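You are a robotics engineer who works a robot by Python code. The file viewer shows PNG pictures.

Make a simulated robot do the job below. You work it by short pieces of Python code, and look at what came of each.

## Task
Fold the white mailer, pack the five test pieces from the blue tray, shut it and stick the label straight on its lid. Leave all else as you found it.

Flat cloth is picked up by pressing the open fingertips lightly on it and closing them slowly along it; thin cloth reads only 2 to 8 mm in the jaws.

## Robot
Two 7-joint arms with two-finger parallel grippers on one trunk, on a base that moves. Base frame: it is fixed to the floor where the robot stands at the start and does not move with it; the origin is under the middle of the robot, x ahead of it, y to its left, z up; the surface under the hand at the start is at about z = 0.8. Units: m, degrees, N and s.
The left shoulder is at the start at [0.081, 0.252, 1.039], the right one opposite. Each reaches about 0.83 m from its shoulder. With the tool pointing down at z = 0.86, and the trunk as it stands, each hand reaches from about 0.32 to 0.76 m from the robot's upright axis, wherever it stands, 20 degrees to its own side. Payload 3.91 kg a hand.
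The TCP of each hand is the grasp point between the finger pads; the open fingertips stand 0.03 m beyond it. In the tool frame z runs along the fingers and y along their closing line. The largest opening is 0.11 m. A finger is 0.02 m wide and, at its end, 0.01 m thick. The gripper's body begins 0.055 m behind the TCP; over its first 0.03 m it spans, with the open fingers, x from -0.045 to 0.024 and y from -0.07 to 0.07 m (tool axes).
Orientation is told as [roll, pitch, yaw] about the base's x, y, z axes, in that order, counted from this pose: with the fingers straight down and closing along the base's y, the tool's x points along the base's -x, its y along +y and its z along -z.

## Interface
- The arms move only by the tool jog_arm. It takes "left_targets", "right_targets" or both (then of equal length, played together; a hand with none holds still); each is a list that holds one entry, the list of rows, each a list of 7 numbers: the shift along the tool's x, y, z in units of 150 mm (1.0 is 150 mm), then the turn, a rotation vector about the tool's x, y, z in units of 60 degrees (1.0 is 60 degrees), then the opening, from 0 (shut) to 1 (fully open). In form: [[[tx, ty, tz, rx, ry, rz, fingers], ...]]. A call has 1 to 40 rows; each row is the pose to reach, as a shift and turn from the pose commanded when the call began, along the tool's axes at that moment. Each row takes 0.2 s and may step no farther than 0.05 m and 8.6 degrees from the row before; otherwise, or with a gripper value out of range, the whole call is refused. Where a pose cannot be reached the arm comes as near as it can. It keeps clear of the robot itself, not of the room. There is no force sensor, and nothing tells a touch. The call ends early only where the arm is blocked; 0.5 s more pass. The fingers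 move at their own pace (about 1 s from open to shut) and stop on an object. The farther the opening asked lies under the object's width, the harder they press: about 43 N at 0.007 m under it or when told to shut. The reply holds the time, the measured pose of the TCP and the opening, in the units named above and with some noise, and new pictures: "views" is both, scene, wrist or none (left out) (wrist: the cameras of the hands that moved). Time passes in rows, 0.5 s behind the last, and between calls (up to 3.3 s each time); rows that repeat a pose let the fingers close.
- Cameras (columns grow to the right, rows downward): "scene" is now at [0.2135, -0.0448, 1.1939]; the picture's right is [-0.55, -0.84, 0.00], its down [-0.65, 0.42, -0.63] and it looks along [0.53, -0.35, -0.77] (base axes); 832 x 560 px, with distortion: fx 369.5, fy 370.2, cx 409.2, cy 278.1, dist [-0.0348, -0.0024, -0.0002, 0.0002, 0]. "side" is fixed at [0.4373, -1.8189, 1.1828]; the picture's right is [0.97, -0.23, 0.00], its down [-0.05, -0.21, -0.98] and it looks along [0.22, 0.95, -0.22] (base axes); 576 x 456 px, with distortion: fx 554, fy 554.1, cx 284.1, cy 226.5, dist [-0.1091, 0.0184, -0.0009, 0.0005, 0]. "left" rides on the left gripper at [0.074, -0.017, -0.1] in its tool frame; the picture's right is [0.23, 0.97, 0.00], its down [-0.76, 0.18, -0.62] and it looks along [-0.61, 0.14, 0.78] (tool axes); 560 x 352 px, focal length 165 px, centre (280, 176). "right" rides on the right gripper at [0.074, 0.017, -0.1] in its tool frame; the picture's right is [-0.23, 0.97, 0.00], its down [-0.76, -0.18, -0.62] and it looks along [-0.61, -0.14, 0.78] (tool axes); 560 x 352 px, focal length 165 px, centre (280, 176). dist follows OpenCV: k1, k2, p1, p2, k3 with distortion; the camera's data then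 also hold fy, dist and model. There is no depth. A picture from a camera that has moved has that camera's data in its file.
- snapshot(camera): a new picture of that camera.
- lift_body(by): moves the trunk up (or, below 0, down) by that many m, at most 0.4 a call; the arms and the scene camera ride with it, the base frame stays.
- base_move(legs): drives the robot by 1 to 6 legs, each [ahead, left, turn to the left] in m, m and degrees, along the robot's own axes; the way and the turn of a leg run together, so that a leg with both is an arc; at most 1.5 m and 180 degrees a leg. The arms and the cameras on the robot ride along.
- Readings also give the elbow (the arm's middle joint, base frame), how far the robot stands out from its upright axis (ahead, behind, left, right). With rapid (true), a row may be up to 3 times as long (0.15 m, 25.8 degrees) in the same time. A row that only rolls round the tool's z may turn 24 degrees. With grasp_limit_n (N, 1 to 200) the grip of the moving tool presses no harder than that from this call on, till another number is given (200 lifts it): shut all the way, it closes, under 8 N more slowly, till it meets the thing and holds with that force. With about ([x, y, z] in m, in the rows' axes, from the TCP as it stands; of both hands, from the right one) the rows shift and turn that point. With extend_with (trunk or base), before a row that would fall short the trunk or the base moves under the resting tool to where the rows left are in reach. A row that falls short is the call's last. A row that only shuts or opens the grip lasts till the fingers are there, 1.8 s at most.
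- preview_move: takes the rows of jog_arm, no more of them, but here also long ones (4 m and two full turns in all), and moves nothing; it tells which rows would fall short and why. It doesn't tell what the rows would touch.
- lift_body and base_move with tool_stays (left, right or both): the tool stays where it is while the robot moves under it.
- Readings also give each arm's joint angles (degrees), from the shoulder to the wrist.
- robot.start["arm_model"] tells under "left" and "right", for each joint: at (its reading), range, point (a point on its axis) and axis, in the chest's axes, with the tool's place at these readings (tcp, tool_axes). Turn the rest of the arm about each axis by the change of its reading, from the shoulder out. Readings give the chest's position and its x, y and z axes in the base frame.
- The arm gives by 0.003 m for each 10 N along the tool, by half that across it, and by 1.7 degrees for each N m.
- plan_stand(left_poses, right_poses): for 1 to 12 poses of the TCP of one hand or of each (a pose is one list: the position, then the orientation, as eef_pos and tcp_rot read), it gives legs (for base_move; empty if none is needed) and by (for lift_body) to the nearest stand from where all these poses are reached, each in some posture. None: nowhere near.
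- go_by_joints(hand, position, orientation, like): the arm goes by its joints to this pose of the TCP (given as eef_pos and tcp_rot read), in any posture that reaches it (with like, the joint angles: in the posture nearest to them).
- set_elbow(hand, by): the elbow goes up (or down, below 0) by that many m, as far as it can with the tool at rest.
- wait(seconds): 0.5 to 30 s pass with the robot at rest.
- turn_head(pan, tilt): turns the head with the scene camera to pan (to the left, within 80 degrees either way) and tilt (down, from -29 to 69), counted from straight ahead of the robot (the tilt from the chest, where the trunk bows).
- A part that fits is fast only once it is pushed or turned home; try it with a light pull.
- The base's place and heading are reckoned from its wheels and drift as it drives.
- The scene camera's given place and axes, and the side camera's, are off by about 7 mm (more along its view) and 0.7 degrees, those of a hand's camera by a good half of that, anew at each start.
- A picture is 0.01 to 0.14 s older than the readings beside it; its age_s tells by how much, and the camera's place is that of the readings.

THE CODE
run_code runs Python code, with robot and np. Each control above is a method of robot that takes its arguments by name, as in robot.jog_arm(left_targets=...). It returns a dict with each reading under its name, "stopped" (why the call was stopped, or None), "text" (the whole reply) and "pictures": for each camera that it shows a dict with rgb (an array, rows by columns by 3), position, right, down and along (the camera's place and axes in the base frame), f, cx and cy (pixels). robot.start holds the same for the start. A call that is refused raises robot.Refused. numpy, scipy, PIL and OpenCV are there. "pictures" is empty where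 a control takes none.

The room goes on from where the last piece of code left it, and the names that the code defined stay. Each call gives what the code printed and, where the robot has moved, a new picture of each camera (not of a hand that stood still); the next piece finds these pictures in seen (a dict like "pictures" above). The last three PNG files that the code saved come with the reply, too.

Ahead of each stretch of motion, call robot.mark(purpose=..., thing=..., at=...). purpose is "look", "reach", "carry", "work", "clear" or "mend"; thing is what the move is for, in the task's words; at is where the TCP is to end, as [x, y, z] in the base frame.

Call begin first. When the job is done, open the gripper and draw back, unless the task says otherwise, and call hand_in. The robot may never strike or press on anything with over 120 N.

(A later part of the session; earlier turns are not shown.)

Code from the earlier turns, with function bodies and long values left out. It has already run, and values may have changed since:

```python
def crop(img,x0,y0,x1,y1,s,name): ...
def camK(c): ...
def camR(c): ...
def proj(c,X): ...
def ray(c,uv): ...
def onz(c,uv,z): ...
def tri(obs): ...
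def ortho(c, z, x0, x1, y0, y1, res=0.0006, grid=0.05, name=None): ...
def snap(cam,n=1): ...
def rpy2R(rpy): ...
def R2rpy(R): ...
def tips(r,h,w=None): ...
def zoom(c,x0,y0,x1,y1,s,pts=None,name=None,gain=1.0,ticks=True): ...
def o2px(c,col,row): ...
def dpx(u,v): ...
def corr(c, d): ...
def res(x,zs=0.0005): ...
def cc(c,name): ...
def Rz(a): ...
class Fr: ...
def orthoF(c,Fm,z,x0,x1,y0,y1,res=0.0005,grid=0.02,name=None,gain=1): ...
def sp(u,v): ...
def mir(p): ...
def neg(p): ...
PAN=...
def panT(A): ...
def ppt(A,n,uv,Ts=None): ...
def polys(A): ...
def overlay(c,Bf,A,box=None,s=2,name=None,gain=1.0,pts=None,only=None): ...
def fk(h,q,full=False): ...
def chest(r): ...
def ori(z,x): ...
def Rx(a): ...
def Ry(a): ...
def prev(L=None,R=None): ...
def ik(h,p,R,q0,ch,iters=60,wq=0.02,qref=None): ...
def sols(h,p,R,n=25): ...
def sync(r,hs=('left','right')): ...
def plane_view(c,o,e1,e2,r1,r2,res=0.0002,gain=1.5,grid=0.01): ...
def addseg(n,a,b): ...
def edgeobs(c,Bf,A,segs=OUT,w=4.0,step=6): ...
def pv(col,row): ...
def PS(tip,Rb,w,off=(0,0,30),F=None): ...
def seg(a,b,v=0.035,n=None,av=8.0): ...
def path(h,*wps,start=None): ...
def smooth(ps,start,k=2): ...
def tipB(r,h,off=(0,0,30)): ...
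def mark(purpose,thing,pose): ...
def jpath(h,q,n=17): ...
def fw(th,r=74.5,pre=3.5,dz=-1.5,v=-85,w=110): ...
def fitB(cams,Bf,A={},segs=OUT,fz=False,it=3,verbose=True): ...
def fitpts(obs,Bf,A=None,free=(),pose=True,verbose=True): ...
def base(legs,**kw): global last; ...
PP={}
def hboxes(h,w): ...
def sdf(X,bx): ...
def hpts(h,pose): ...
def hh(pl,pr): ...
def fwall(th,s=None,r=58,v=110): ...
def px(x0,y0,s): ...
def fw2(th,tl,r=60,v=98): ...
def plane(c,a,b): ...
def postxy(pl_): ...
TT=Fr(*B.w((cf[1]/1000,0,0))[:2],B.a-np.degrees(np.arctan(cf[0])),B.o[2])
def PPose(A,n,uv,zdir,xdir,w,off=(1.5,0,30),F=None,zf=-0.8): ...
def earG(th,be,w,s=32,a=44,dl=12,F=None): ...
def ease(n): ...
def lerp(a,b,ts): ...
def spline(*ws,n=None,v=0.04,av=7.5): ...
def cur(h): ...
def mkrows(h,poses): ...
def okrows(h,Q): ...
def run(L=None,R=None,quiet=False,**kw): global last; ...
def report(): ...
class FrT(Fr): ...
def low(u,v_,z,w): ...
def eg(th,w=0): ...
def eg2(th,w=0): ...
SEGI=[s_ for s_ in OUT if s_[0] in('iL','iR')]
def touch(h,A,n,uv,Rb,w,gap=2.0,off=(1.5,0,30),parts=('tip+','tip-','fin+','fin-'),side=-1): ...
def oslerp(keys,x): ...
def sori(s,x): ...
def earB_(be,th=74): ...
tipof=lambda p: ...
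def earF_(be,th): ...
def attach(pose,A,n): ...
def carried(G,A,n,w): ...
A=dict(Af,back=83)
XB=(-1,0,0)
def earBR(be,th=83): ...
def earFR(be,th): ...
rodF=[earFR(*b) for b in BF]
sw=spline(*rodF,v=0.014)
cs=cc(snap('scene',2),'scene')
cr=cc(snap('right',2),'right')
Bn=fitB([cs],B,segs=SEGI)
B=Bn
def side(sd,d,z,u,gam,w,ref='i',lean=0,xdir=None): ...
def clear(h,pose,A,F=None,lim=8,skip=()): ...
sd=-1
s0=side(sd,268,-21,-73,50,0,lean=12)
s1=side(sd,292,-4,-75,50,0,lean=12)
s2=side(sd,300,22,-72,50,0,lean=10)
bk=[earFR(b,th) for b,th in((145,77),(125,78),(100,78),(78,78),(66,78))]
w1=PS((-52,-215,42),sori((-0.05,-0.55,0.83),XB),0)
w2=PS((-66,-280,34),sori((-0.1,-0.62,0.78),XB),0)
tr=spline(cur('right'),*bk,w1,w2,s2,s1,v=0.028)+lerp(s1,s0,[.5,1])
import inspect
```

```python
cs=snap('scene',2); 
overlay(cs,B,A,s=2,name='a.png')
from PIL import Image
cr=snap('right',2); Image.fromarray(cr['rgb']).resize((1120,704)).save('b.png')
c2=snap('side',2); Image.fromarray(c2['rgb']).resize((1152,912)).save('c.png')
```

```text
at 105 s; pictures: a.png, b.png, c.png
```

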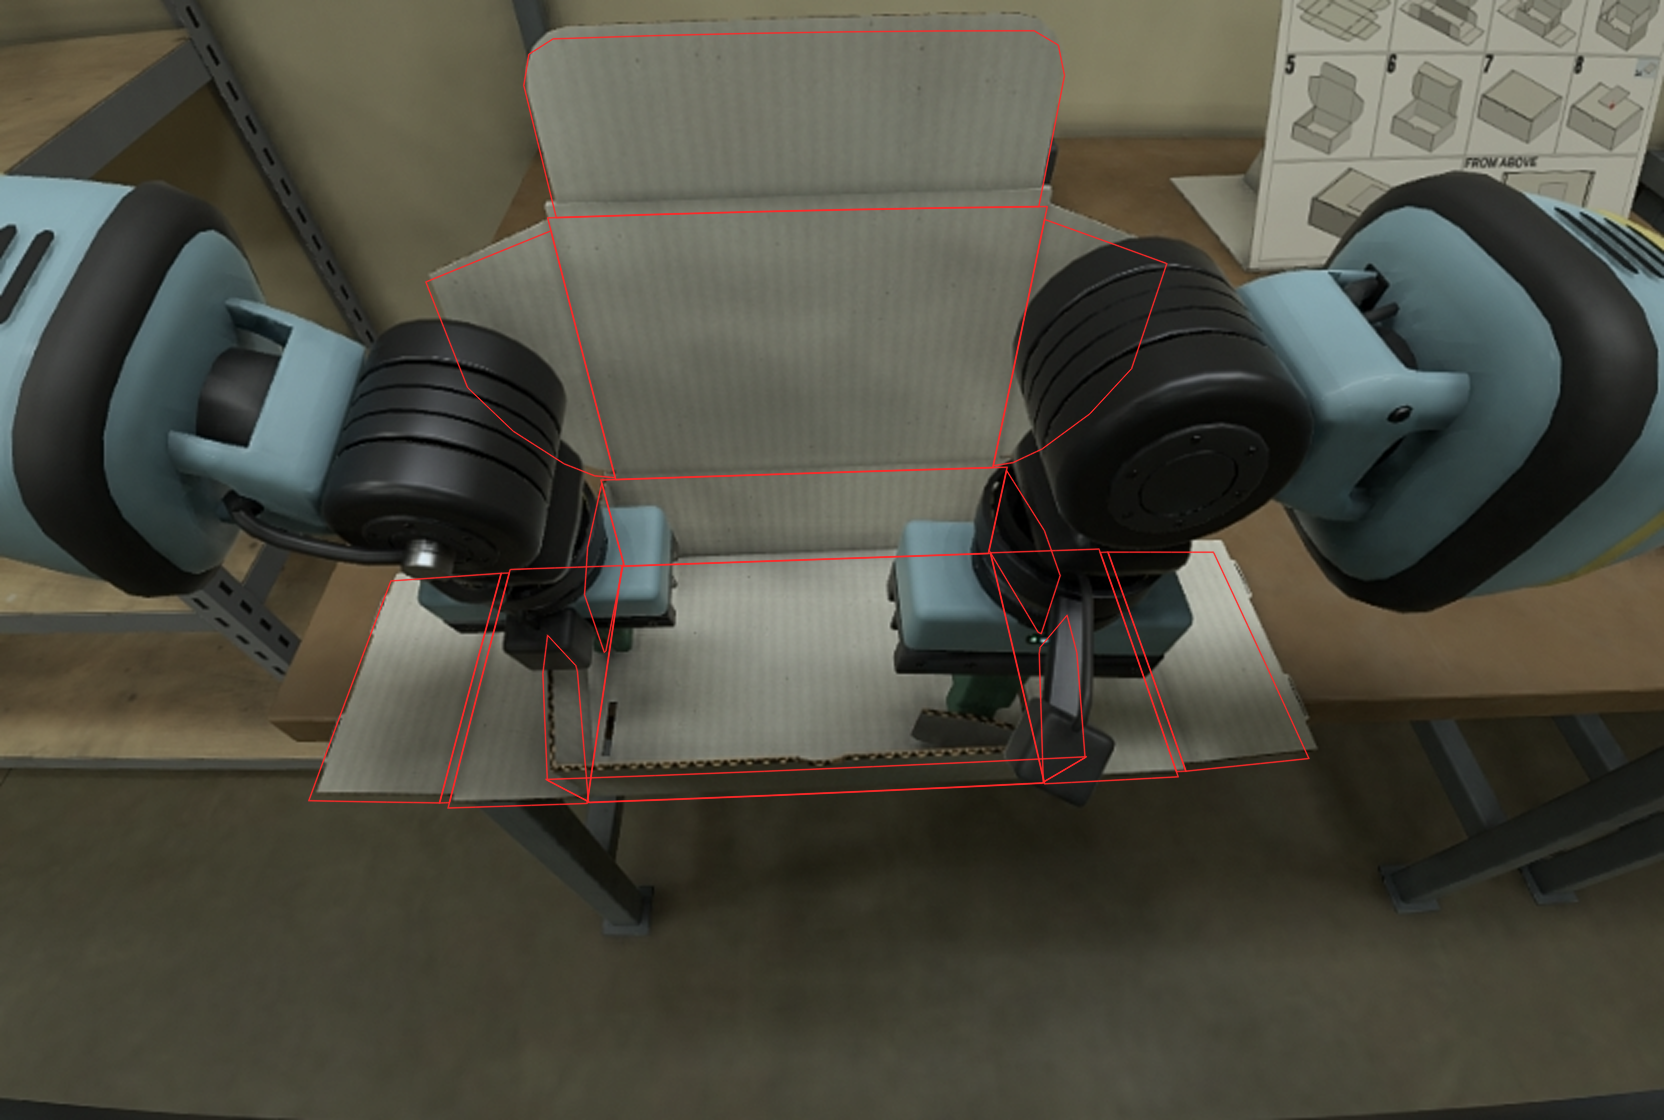

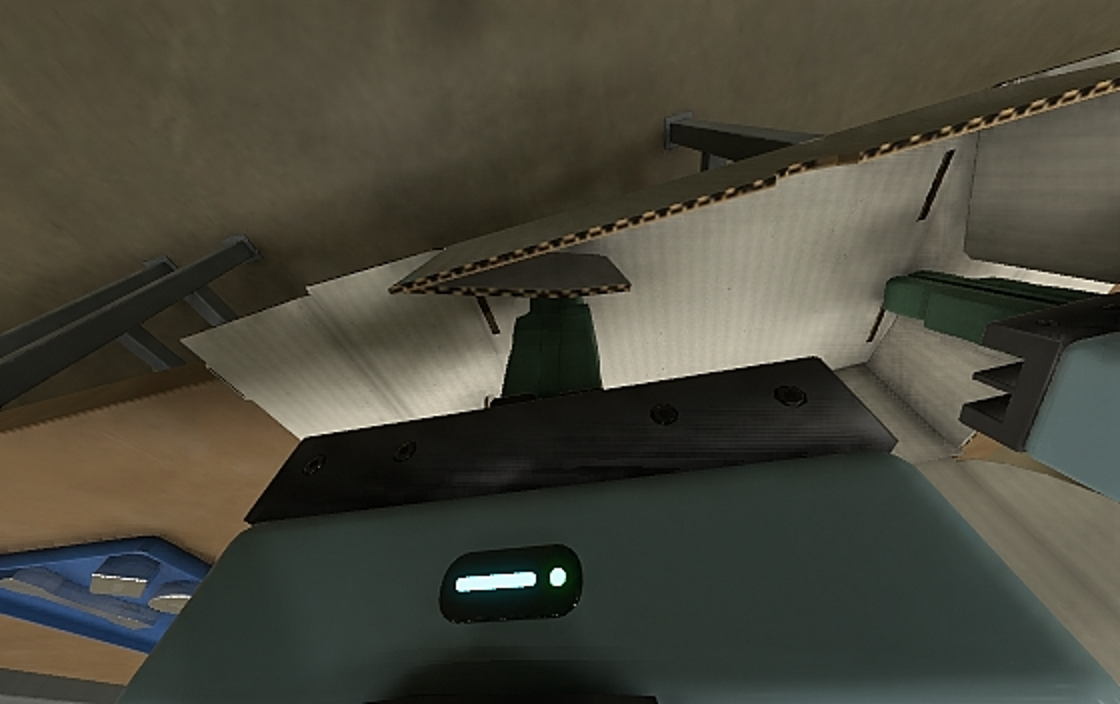

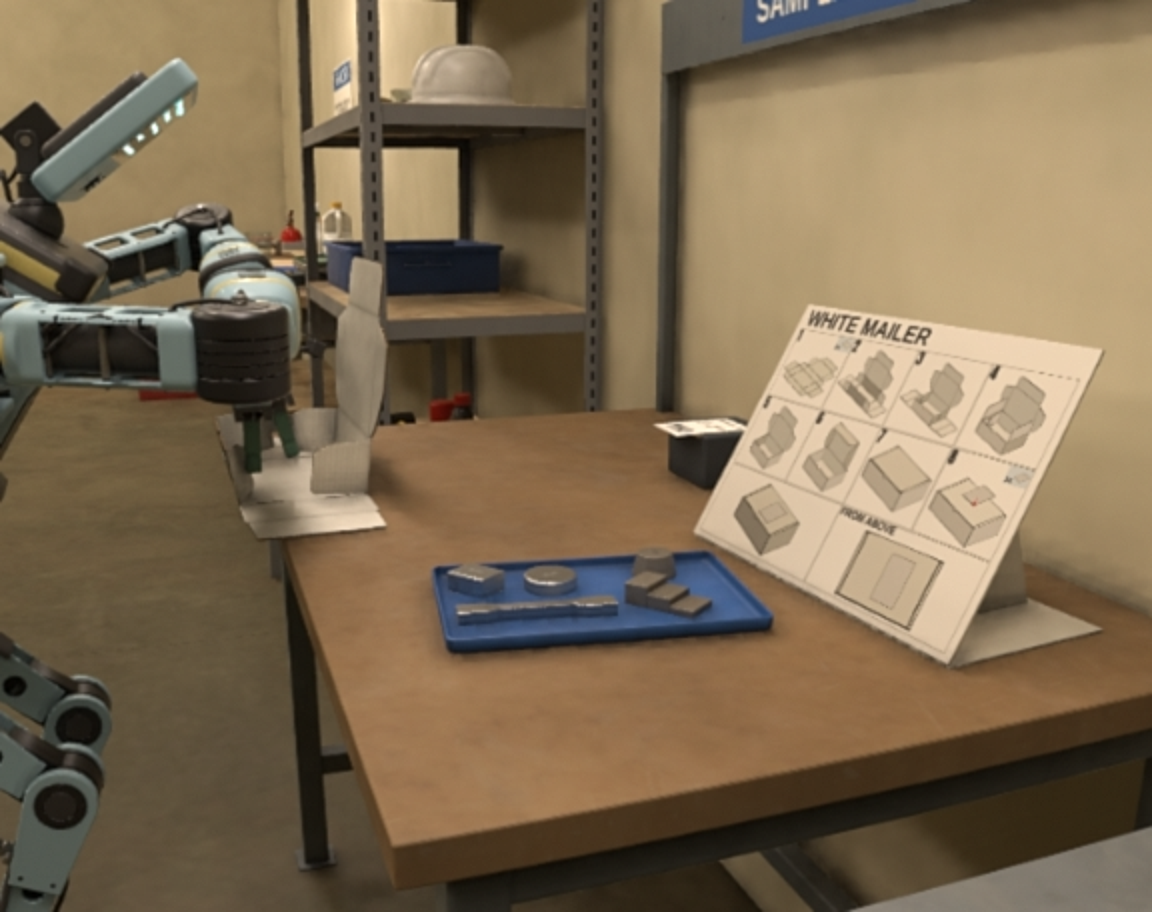

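```python
print(prev(R=tr)[:300])
mark('reach','right side flap of the white mailer',tr[-1])
r=run(R=tr)
cs=cc(snap('scene',3),'scene')
overlay(cs,B,A,box=(120,150,800,480),s=2.5,name='a.png')
cr=cc(snap('right',2),'right'); overlay(cr,B,A,s=2,name='b.png')
c2=cc(snap('side',3),'side'); overlay(c2,B,A,box=(60,110,260,310),s=5,name='c.png')
```

```text
every row is in reach
t 108.0 left tip [ 16.8 128.1   3.7] err [-0.1  0.8  8.2] [-0.2  0.3  0.1] w 0.0023 q [ 141.   34. -116.  124. -101.   69.   93.]
t 108.0 right tip [ -71.8 -274.5  -30.5] err [ 1.3  1.3 -3.1] [-0.   0.   0.1] w 0.0 q [ 91.  86. -78. 125. 111. -48.  33.]
at 108 s; pictures: scene, right, side, a.png, b.png, c.png
```

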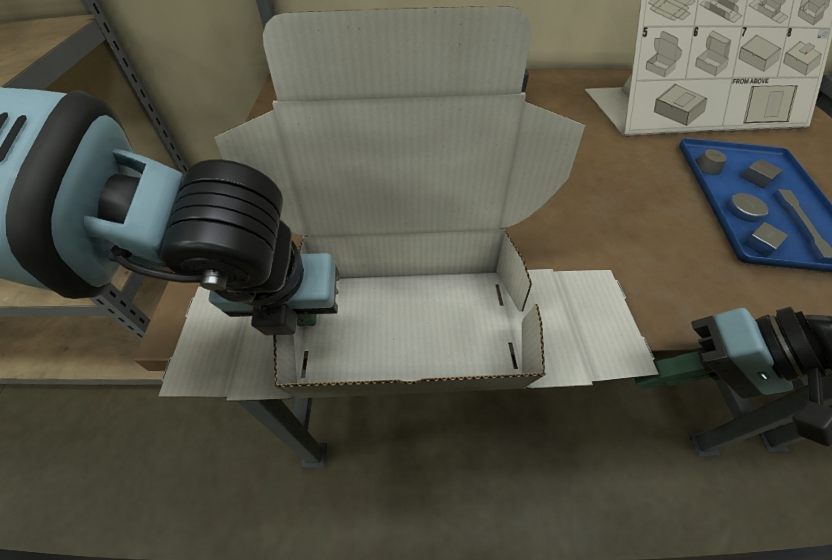

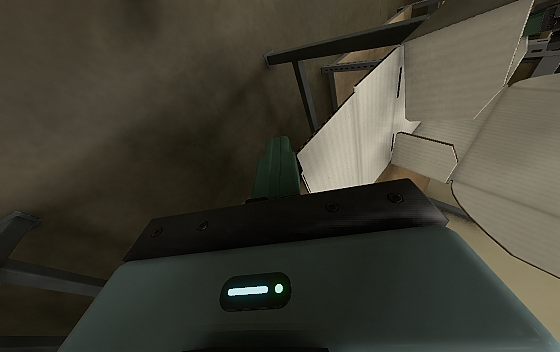

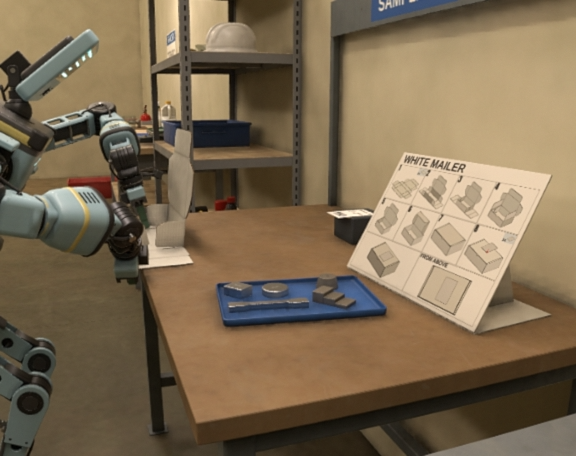

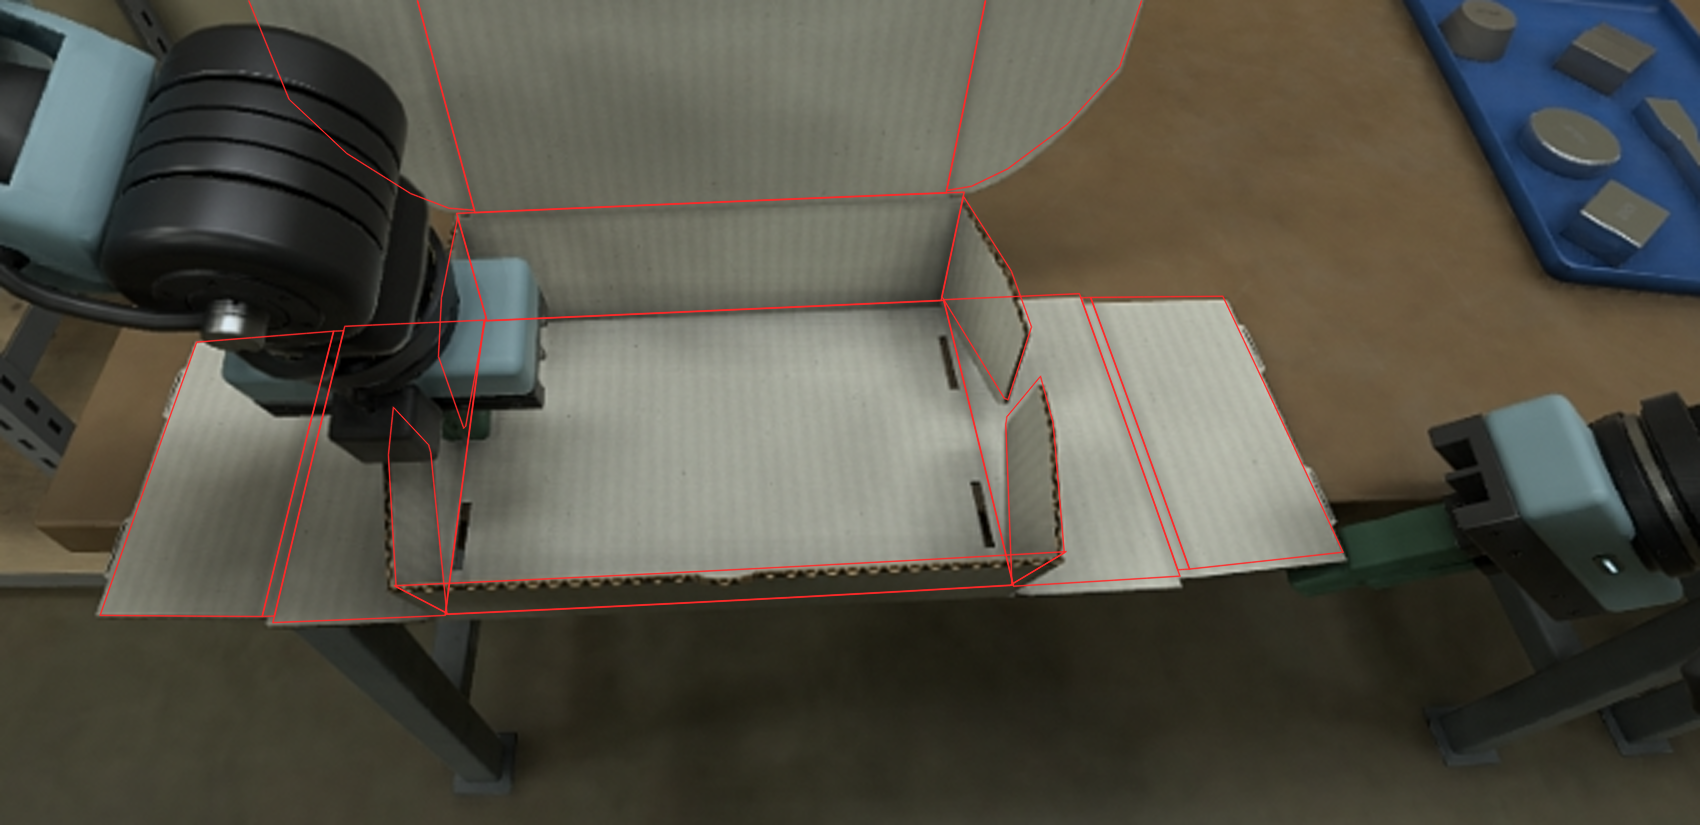

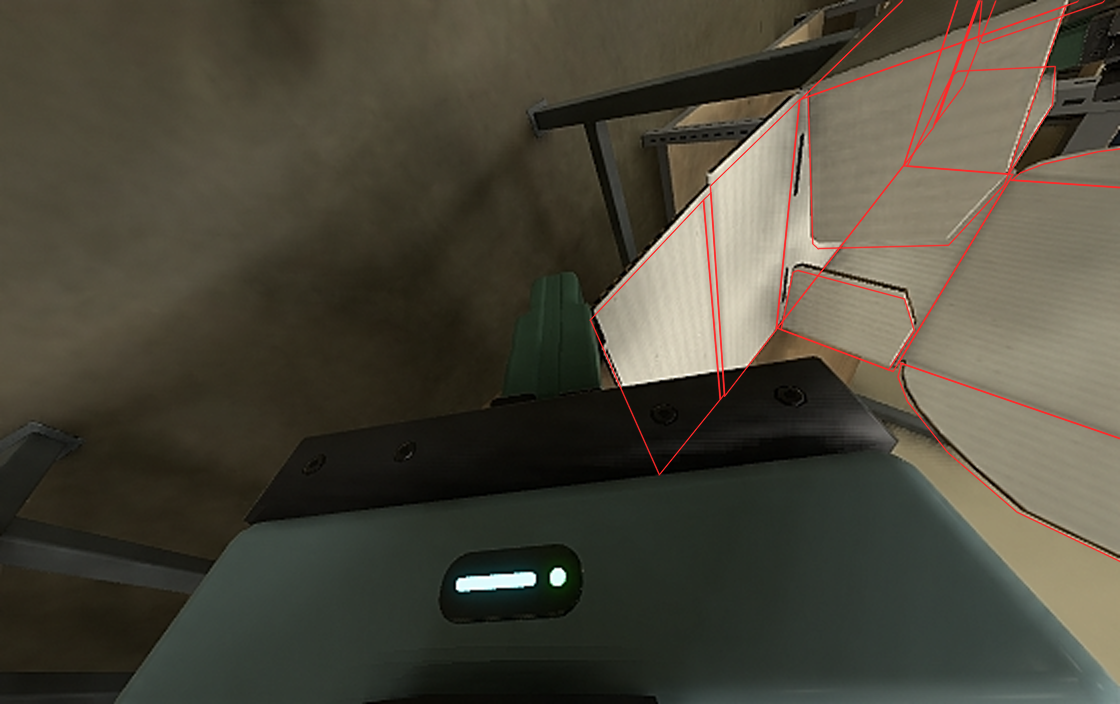

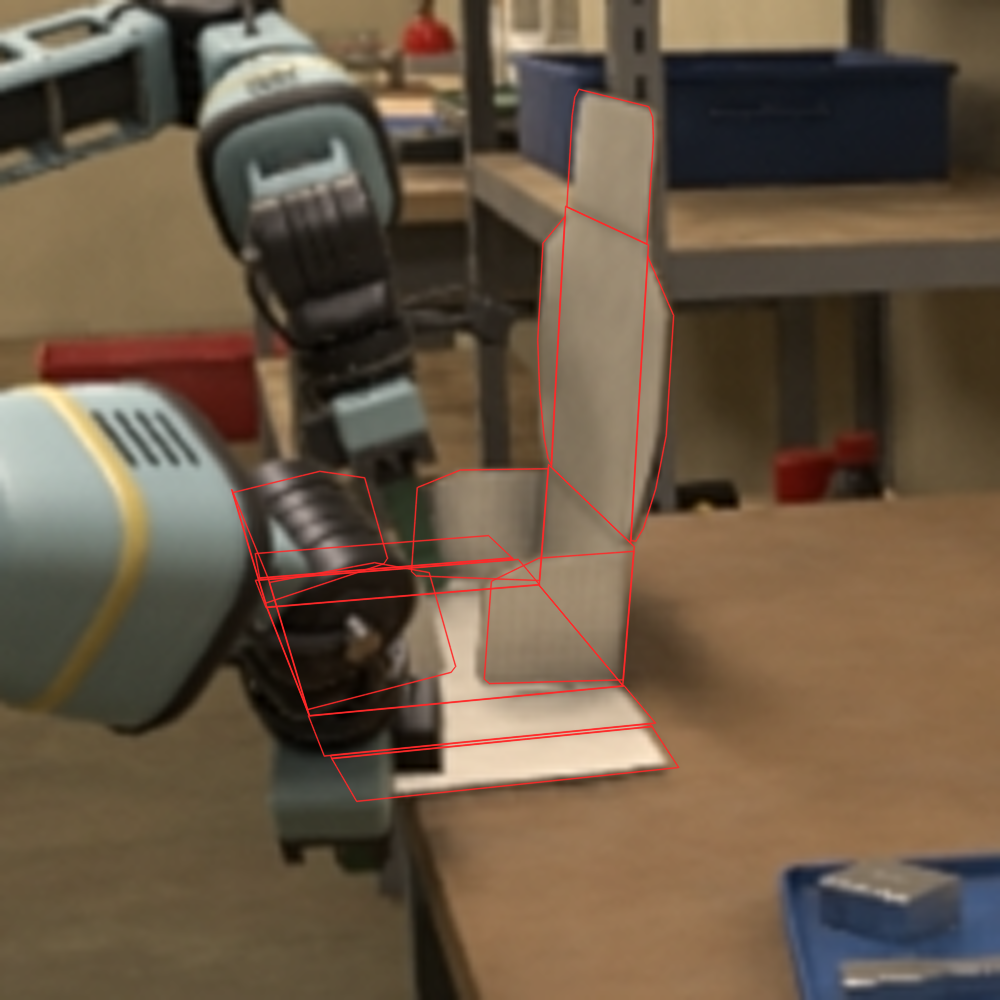

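```python
B1=fitB([cs],B,A={},segs=SEGI)
print(B1 if not isinstance(B1,tuple) else B1)
zoom(cs,480,220,680,400,8,name='a.png')
```

```text
n [31] rms 0.76 shift [-1.8 -0.2  0. ] turn -0.39
<Fr object at 0x7f7d36899070>
at 108 s; pictures: a.png
```

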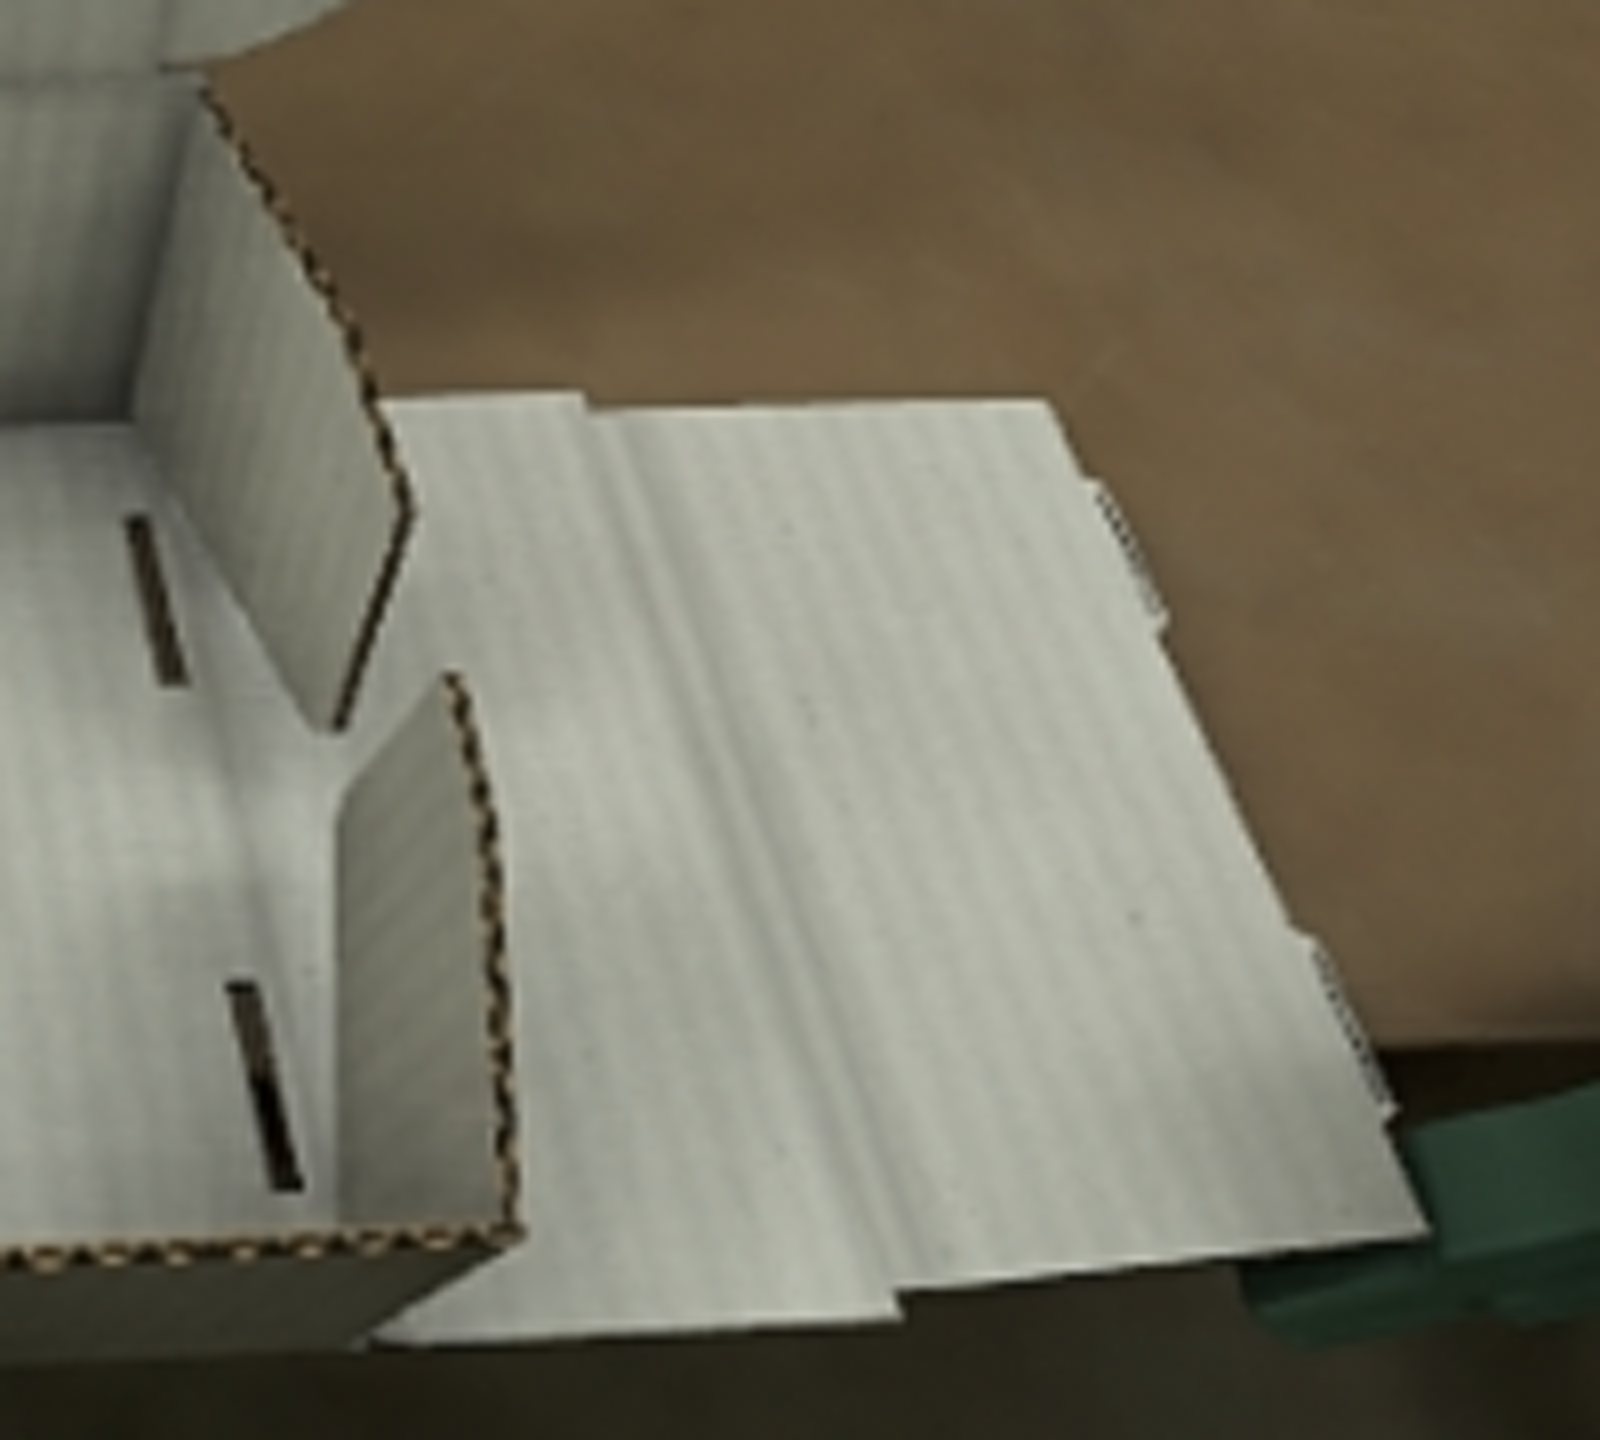

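```python
B=B1
def arc(th,r): 
    t=np.radians(th); return 126.5+r*np.cos(t)+2*np.sin(t), r*np.sin(t)-2*np.cos(t)
def flapA(sd,th,psi=0,A0=None):
    k='L' if sd>0 else 'R'; a=dict(A0 or A); a['o'+k]=th; a['s'+k]=psi/2; a['i'+k]=psi/2; return a
K1=[(0,140,-72,49,0,11),(9,137,-66,46,0,9),(19,135,-52,42,0,7),(30,135,-36,37,8,5),(42,135,-20,32,22,3),(54,135,-8,27,38,1),(66,135,-2,23,52,0),(78,135,0,20,60,0),(88,135,0,18,64,0)]
P1=[side(-1,*arc(th,r),u,g,w,lean=ln) for th,r,u,g,w,ln in K1]
for k,p in zip(K1,P1): print(k,tipof(p).round(0),clear('right',p,flapA(-1,k[0]),lim=10))
print(prev(R=P1))
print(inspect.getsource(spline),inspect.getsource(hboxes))
```

```text
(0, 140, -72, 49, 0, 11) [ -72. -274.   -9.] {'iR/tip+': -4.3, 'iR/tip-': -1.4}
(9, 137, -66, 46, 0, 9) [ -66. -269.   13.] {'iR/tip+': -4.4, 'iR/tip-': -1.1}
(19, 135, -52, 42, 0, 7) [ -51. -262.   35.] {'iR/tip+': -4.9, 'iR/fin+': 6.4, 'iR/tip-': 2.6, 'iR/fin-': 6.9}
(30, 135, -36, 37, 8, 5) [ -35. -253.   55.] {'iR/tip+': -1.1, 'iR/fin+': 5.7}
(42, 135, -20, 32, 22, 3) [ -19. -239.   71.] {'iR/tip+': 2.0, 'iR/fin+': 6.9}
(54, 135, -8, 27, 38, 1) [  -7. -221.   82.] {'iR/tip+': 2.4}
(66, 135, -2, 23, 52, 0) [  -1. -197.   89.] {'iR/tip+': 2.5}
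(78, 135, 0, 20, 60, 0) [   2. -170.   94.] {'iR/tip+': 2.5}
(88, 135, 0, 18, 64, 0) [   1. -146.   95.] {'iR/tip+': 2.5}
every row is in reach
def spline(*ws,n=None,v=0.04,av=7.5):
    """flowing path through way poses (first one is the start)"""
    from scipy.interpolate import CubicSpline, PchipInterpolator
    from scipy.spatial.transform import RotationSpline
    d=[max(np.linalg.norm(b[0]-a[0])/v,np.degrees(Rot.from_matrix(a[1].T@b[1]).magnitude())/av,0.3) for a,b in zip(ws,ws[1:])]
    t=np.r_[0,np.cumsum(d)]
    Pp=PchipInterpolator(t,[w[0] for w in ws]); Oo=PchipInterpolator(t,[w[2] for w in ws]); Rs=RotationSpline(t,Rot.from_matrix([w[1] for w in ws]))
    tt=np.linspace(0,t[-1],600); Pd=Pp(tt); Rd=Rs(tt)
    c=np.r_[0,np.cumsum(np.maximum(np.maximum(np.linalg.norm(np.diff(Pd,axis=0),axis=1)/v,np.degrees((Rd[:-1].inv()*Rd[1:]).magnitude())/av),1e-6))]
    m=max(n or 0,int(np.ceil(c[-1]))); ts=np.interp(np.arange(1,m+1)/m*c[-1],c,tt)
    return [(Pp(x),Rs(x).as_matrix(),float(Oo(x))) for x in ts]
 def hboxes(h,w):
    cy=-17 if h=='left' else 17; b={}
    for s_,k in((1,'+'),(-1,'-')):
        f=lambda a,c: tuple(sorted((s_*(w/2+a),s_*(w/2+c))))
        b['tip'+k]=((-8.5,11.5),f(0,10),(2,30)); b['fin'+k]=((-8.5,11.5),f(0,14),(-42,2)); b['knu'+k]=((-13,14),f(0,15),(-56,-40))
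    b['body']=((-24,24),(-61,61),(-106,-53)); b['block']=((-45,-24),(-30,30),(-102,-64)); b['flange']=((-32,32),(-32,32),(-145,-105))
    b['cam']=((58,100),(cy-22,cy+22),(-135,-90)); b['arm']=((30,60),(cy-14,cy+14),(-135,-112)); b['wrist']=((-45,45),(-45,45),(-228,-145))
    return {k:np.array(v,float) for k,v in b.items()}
at 108 s; pictures: scene, side
```

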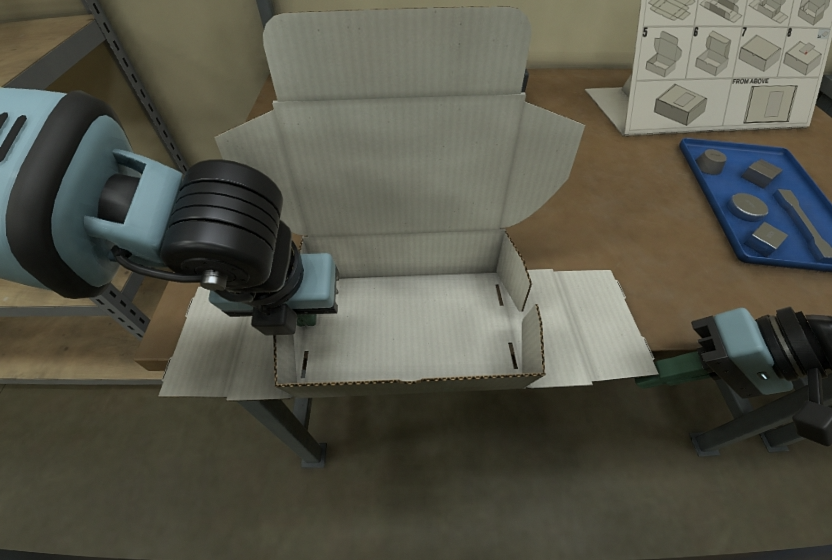

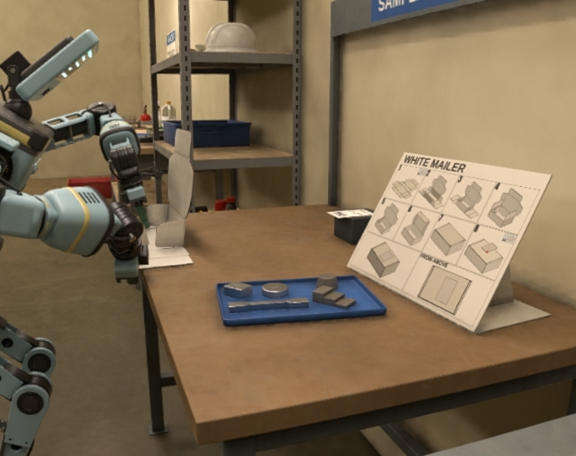

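```python
seg=spline(cur('right'),*P1[:6],v=0.02,av=6)
print(len(seg))
mark('work','right side flap of the white mailer',seg[-1])
r=run(R=seg)
A1=flapA(-1,54)
cs=cc(snap('scene',3),'scene')
overlay(cs,B,A1,box=(300,150,720,440),s=4,name='a.png')
c2=cc(snap('side',3),'side'); overlay(c2,B,A1,box=(60,110,260,310),s=5,name='c.png')
```

```text
8
t 110.0 left tip [ 17.6 128.7   3.7] err [-0.2  1.   8.2] [-0.2  0.3  0.4] w 0.0023 q [ 141.   34. -116.  124. -101.   69.   93.]
t 110.0 right tip [  -4.8 -220.4   83.5] err [1.9 0.3 1.3] [-0.1 -0.2  0.1] w 0.0379 q [ 99.  74. -72. 110. 142. -58.  14.]
at 110 s; pictures: scene, right, side, a.png, c.png
```

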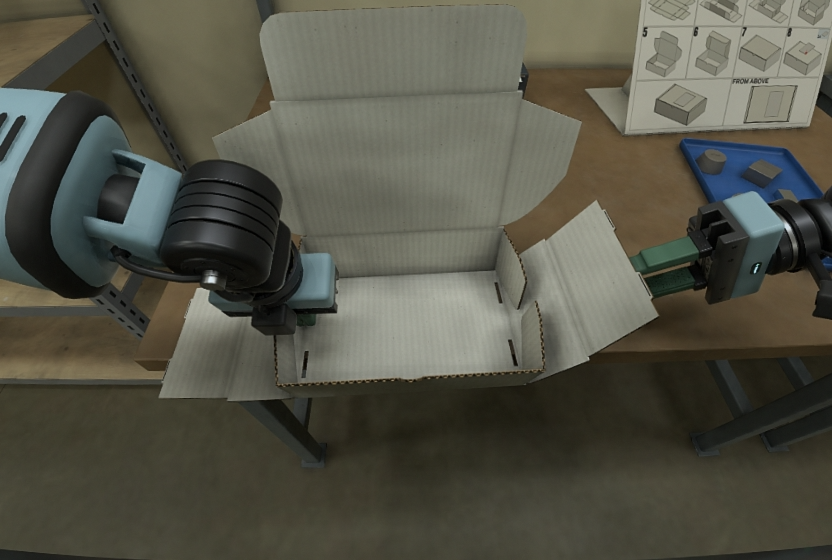

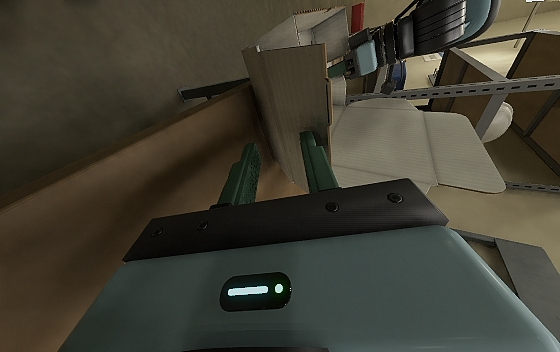

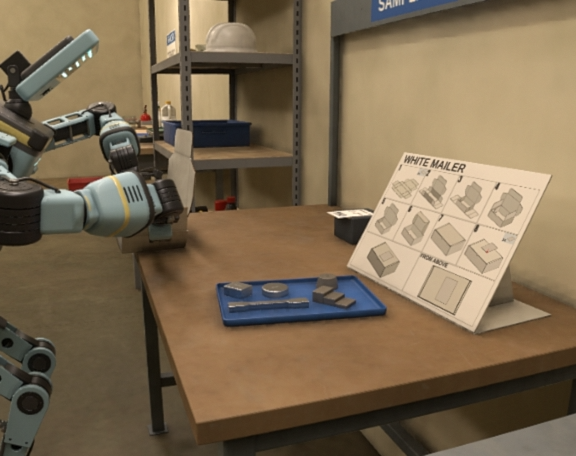

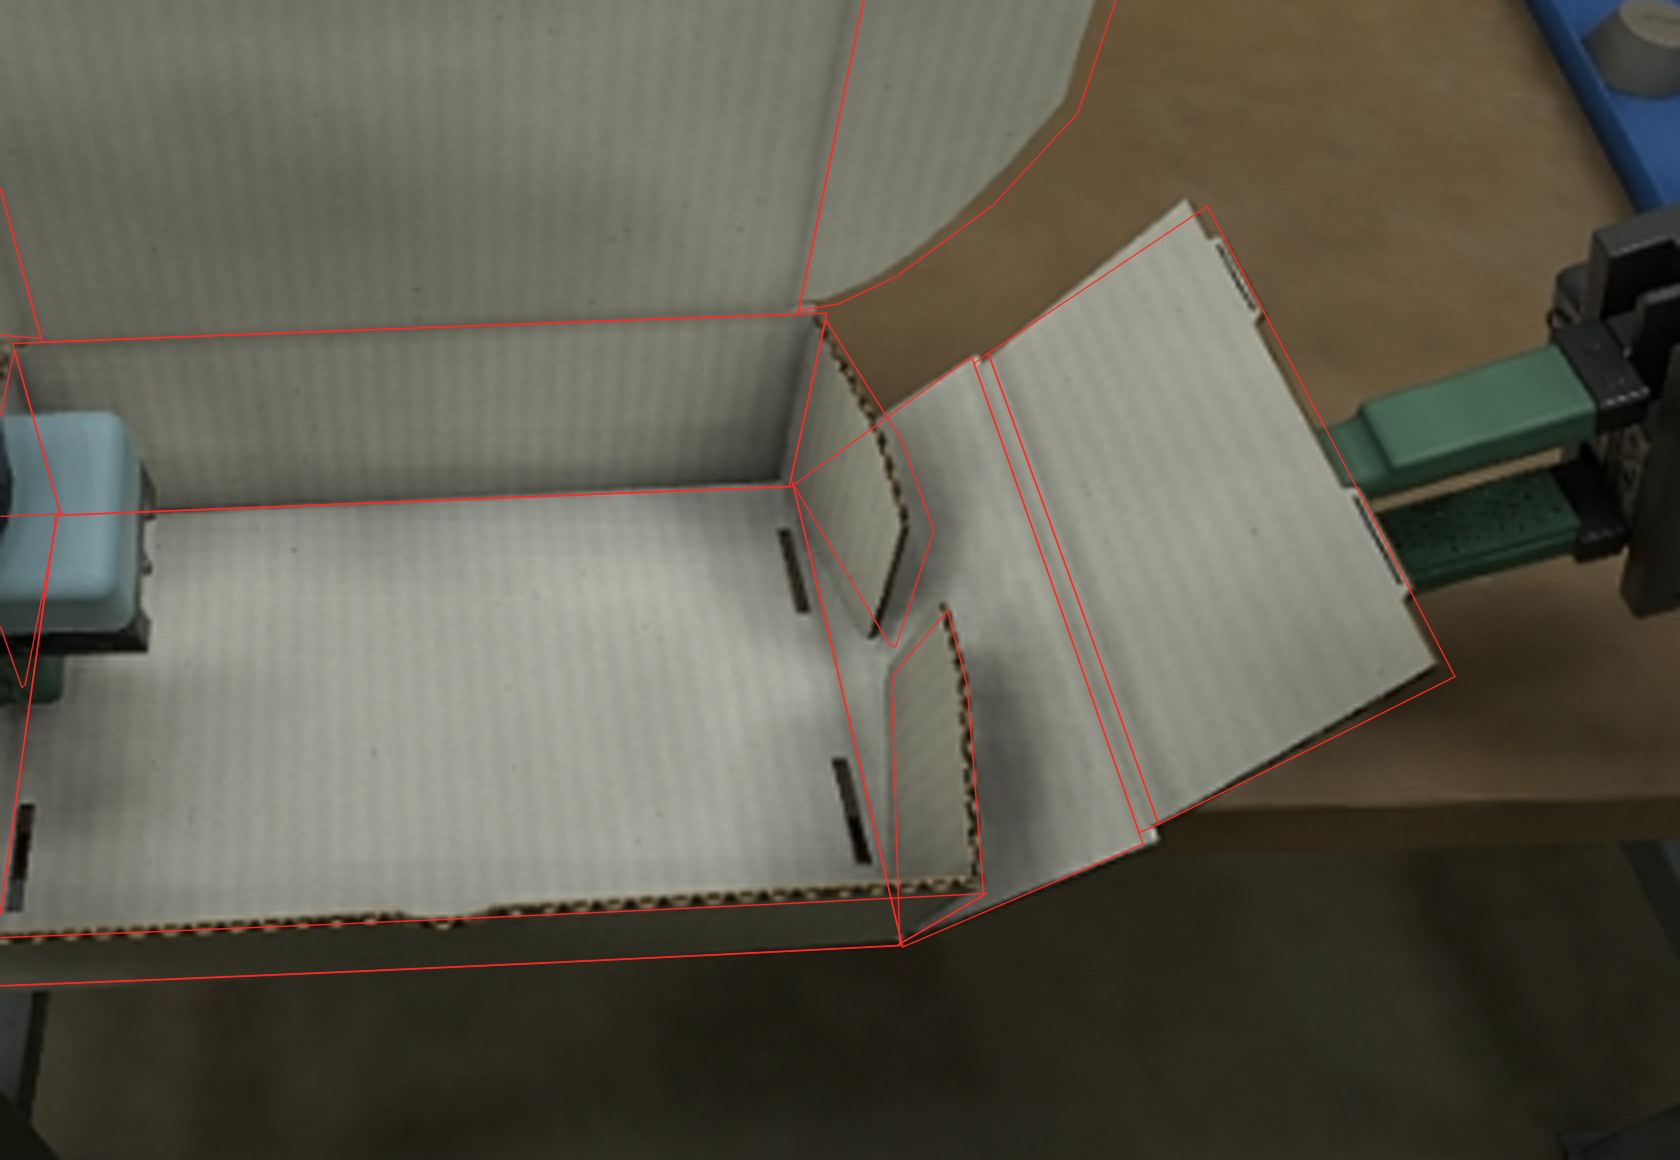

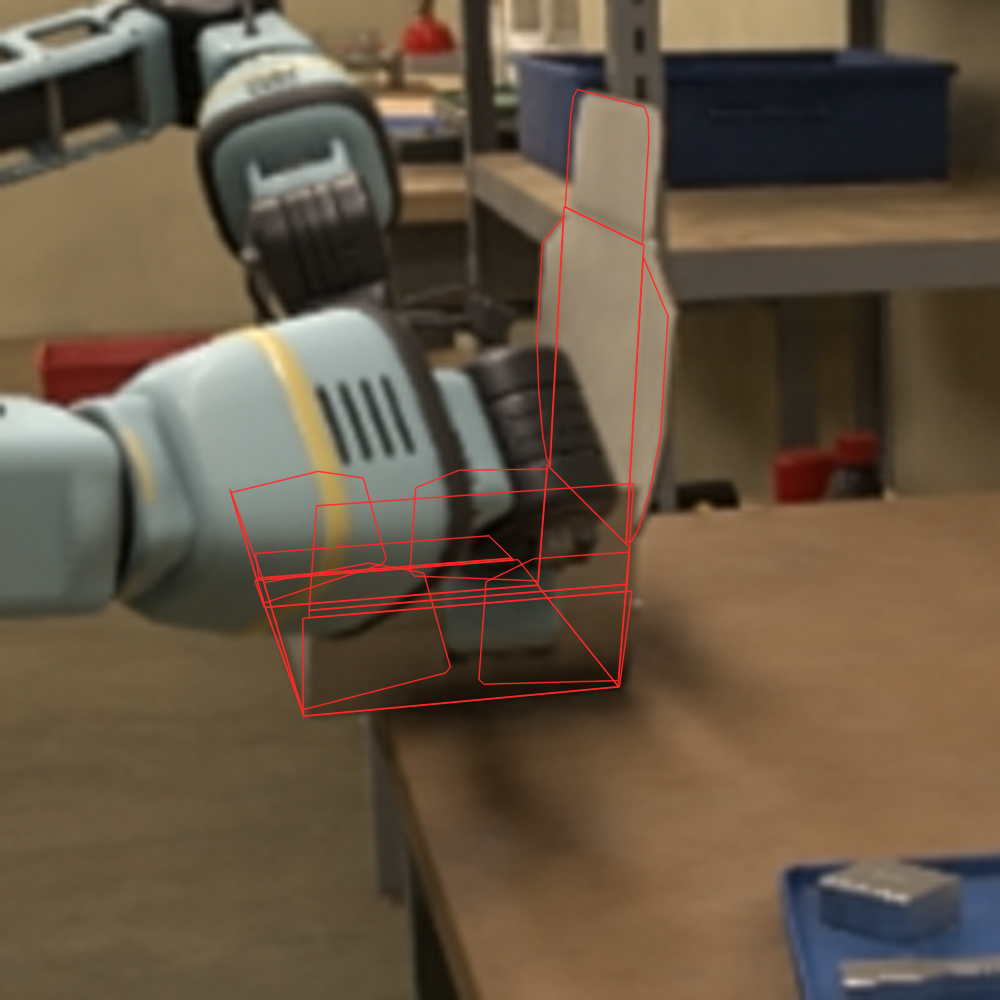

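```python
K1b=[(66,135,-1,23,52,0),(78,135,1,20,60,0),(90,135,2,18,64,0)]
P1b=[side(-1,*arc(th,r),u,g,w,lean=ln) for th,r,u,g,w,ln in K1b]
seg=spline(cur('right'),*P1b,v=0.02,av=6)
print(len(seg))
mark('work','right side flap of the white mailer',seg[-1])
r=run(R=seg)
A1=flapA(-1,90); A1.update(eFR=90,eBR=90)
cs=cc(snap('scene',3),'scene')
overlay(cs,B,A1,box=(300,150,720,440),s=4,name='a.png')
zoom(cs,440,170,680,410,6,name='b.png')
cl=cc(snap('left',2),'left'); overlay(cl,B,A1,s=2.5,name='c.png')
```

```text
4
t 111.8 left tip [ 17.6 128.6   3.7] err [-0.2  0.9  8.2] [-0.2  0.3  0.3] w 0.0023 q [ 142.   34. -116.  124. -101.   69.   93.]
t 111.8 right tip [   2.3 -142.4   94.4] err [-1.2 -0.9 -0.7] [-0.  -0.   0.1] w 0.0637 q [ 99.  66. -75. 113. 147. -48.  13.]
at 112 s; pictures: scene, right, side, a.png, b.png, c.png
```

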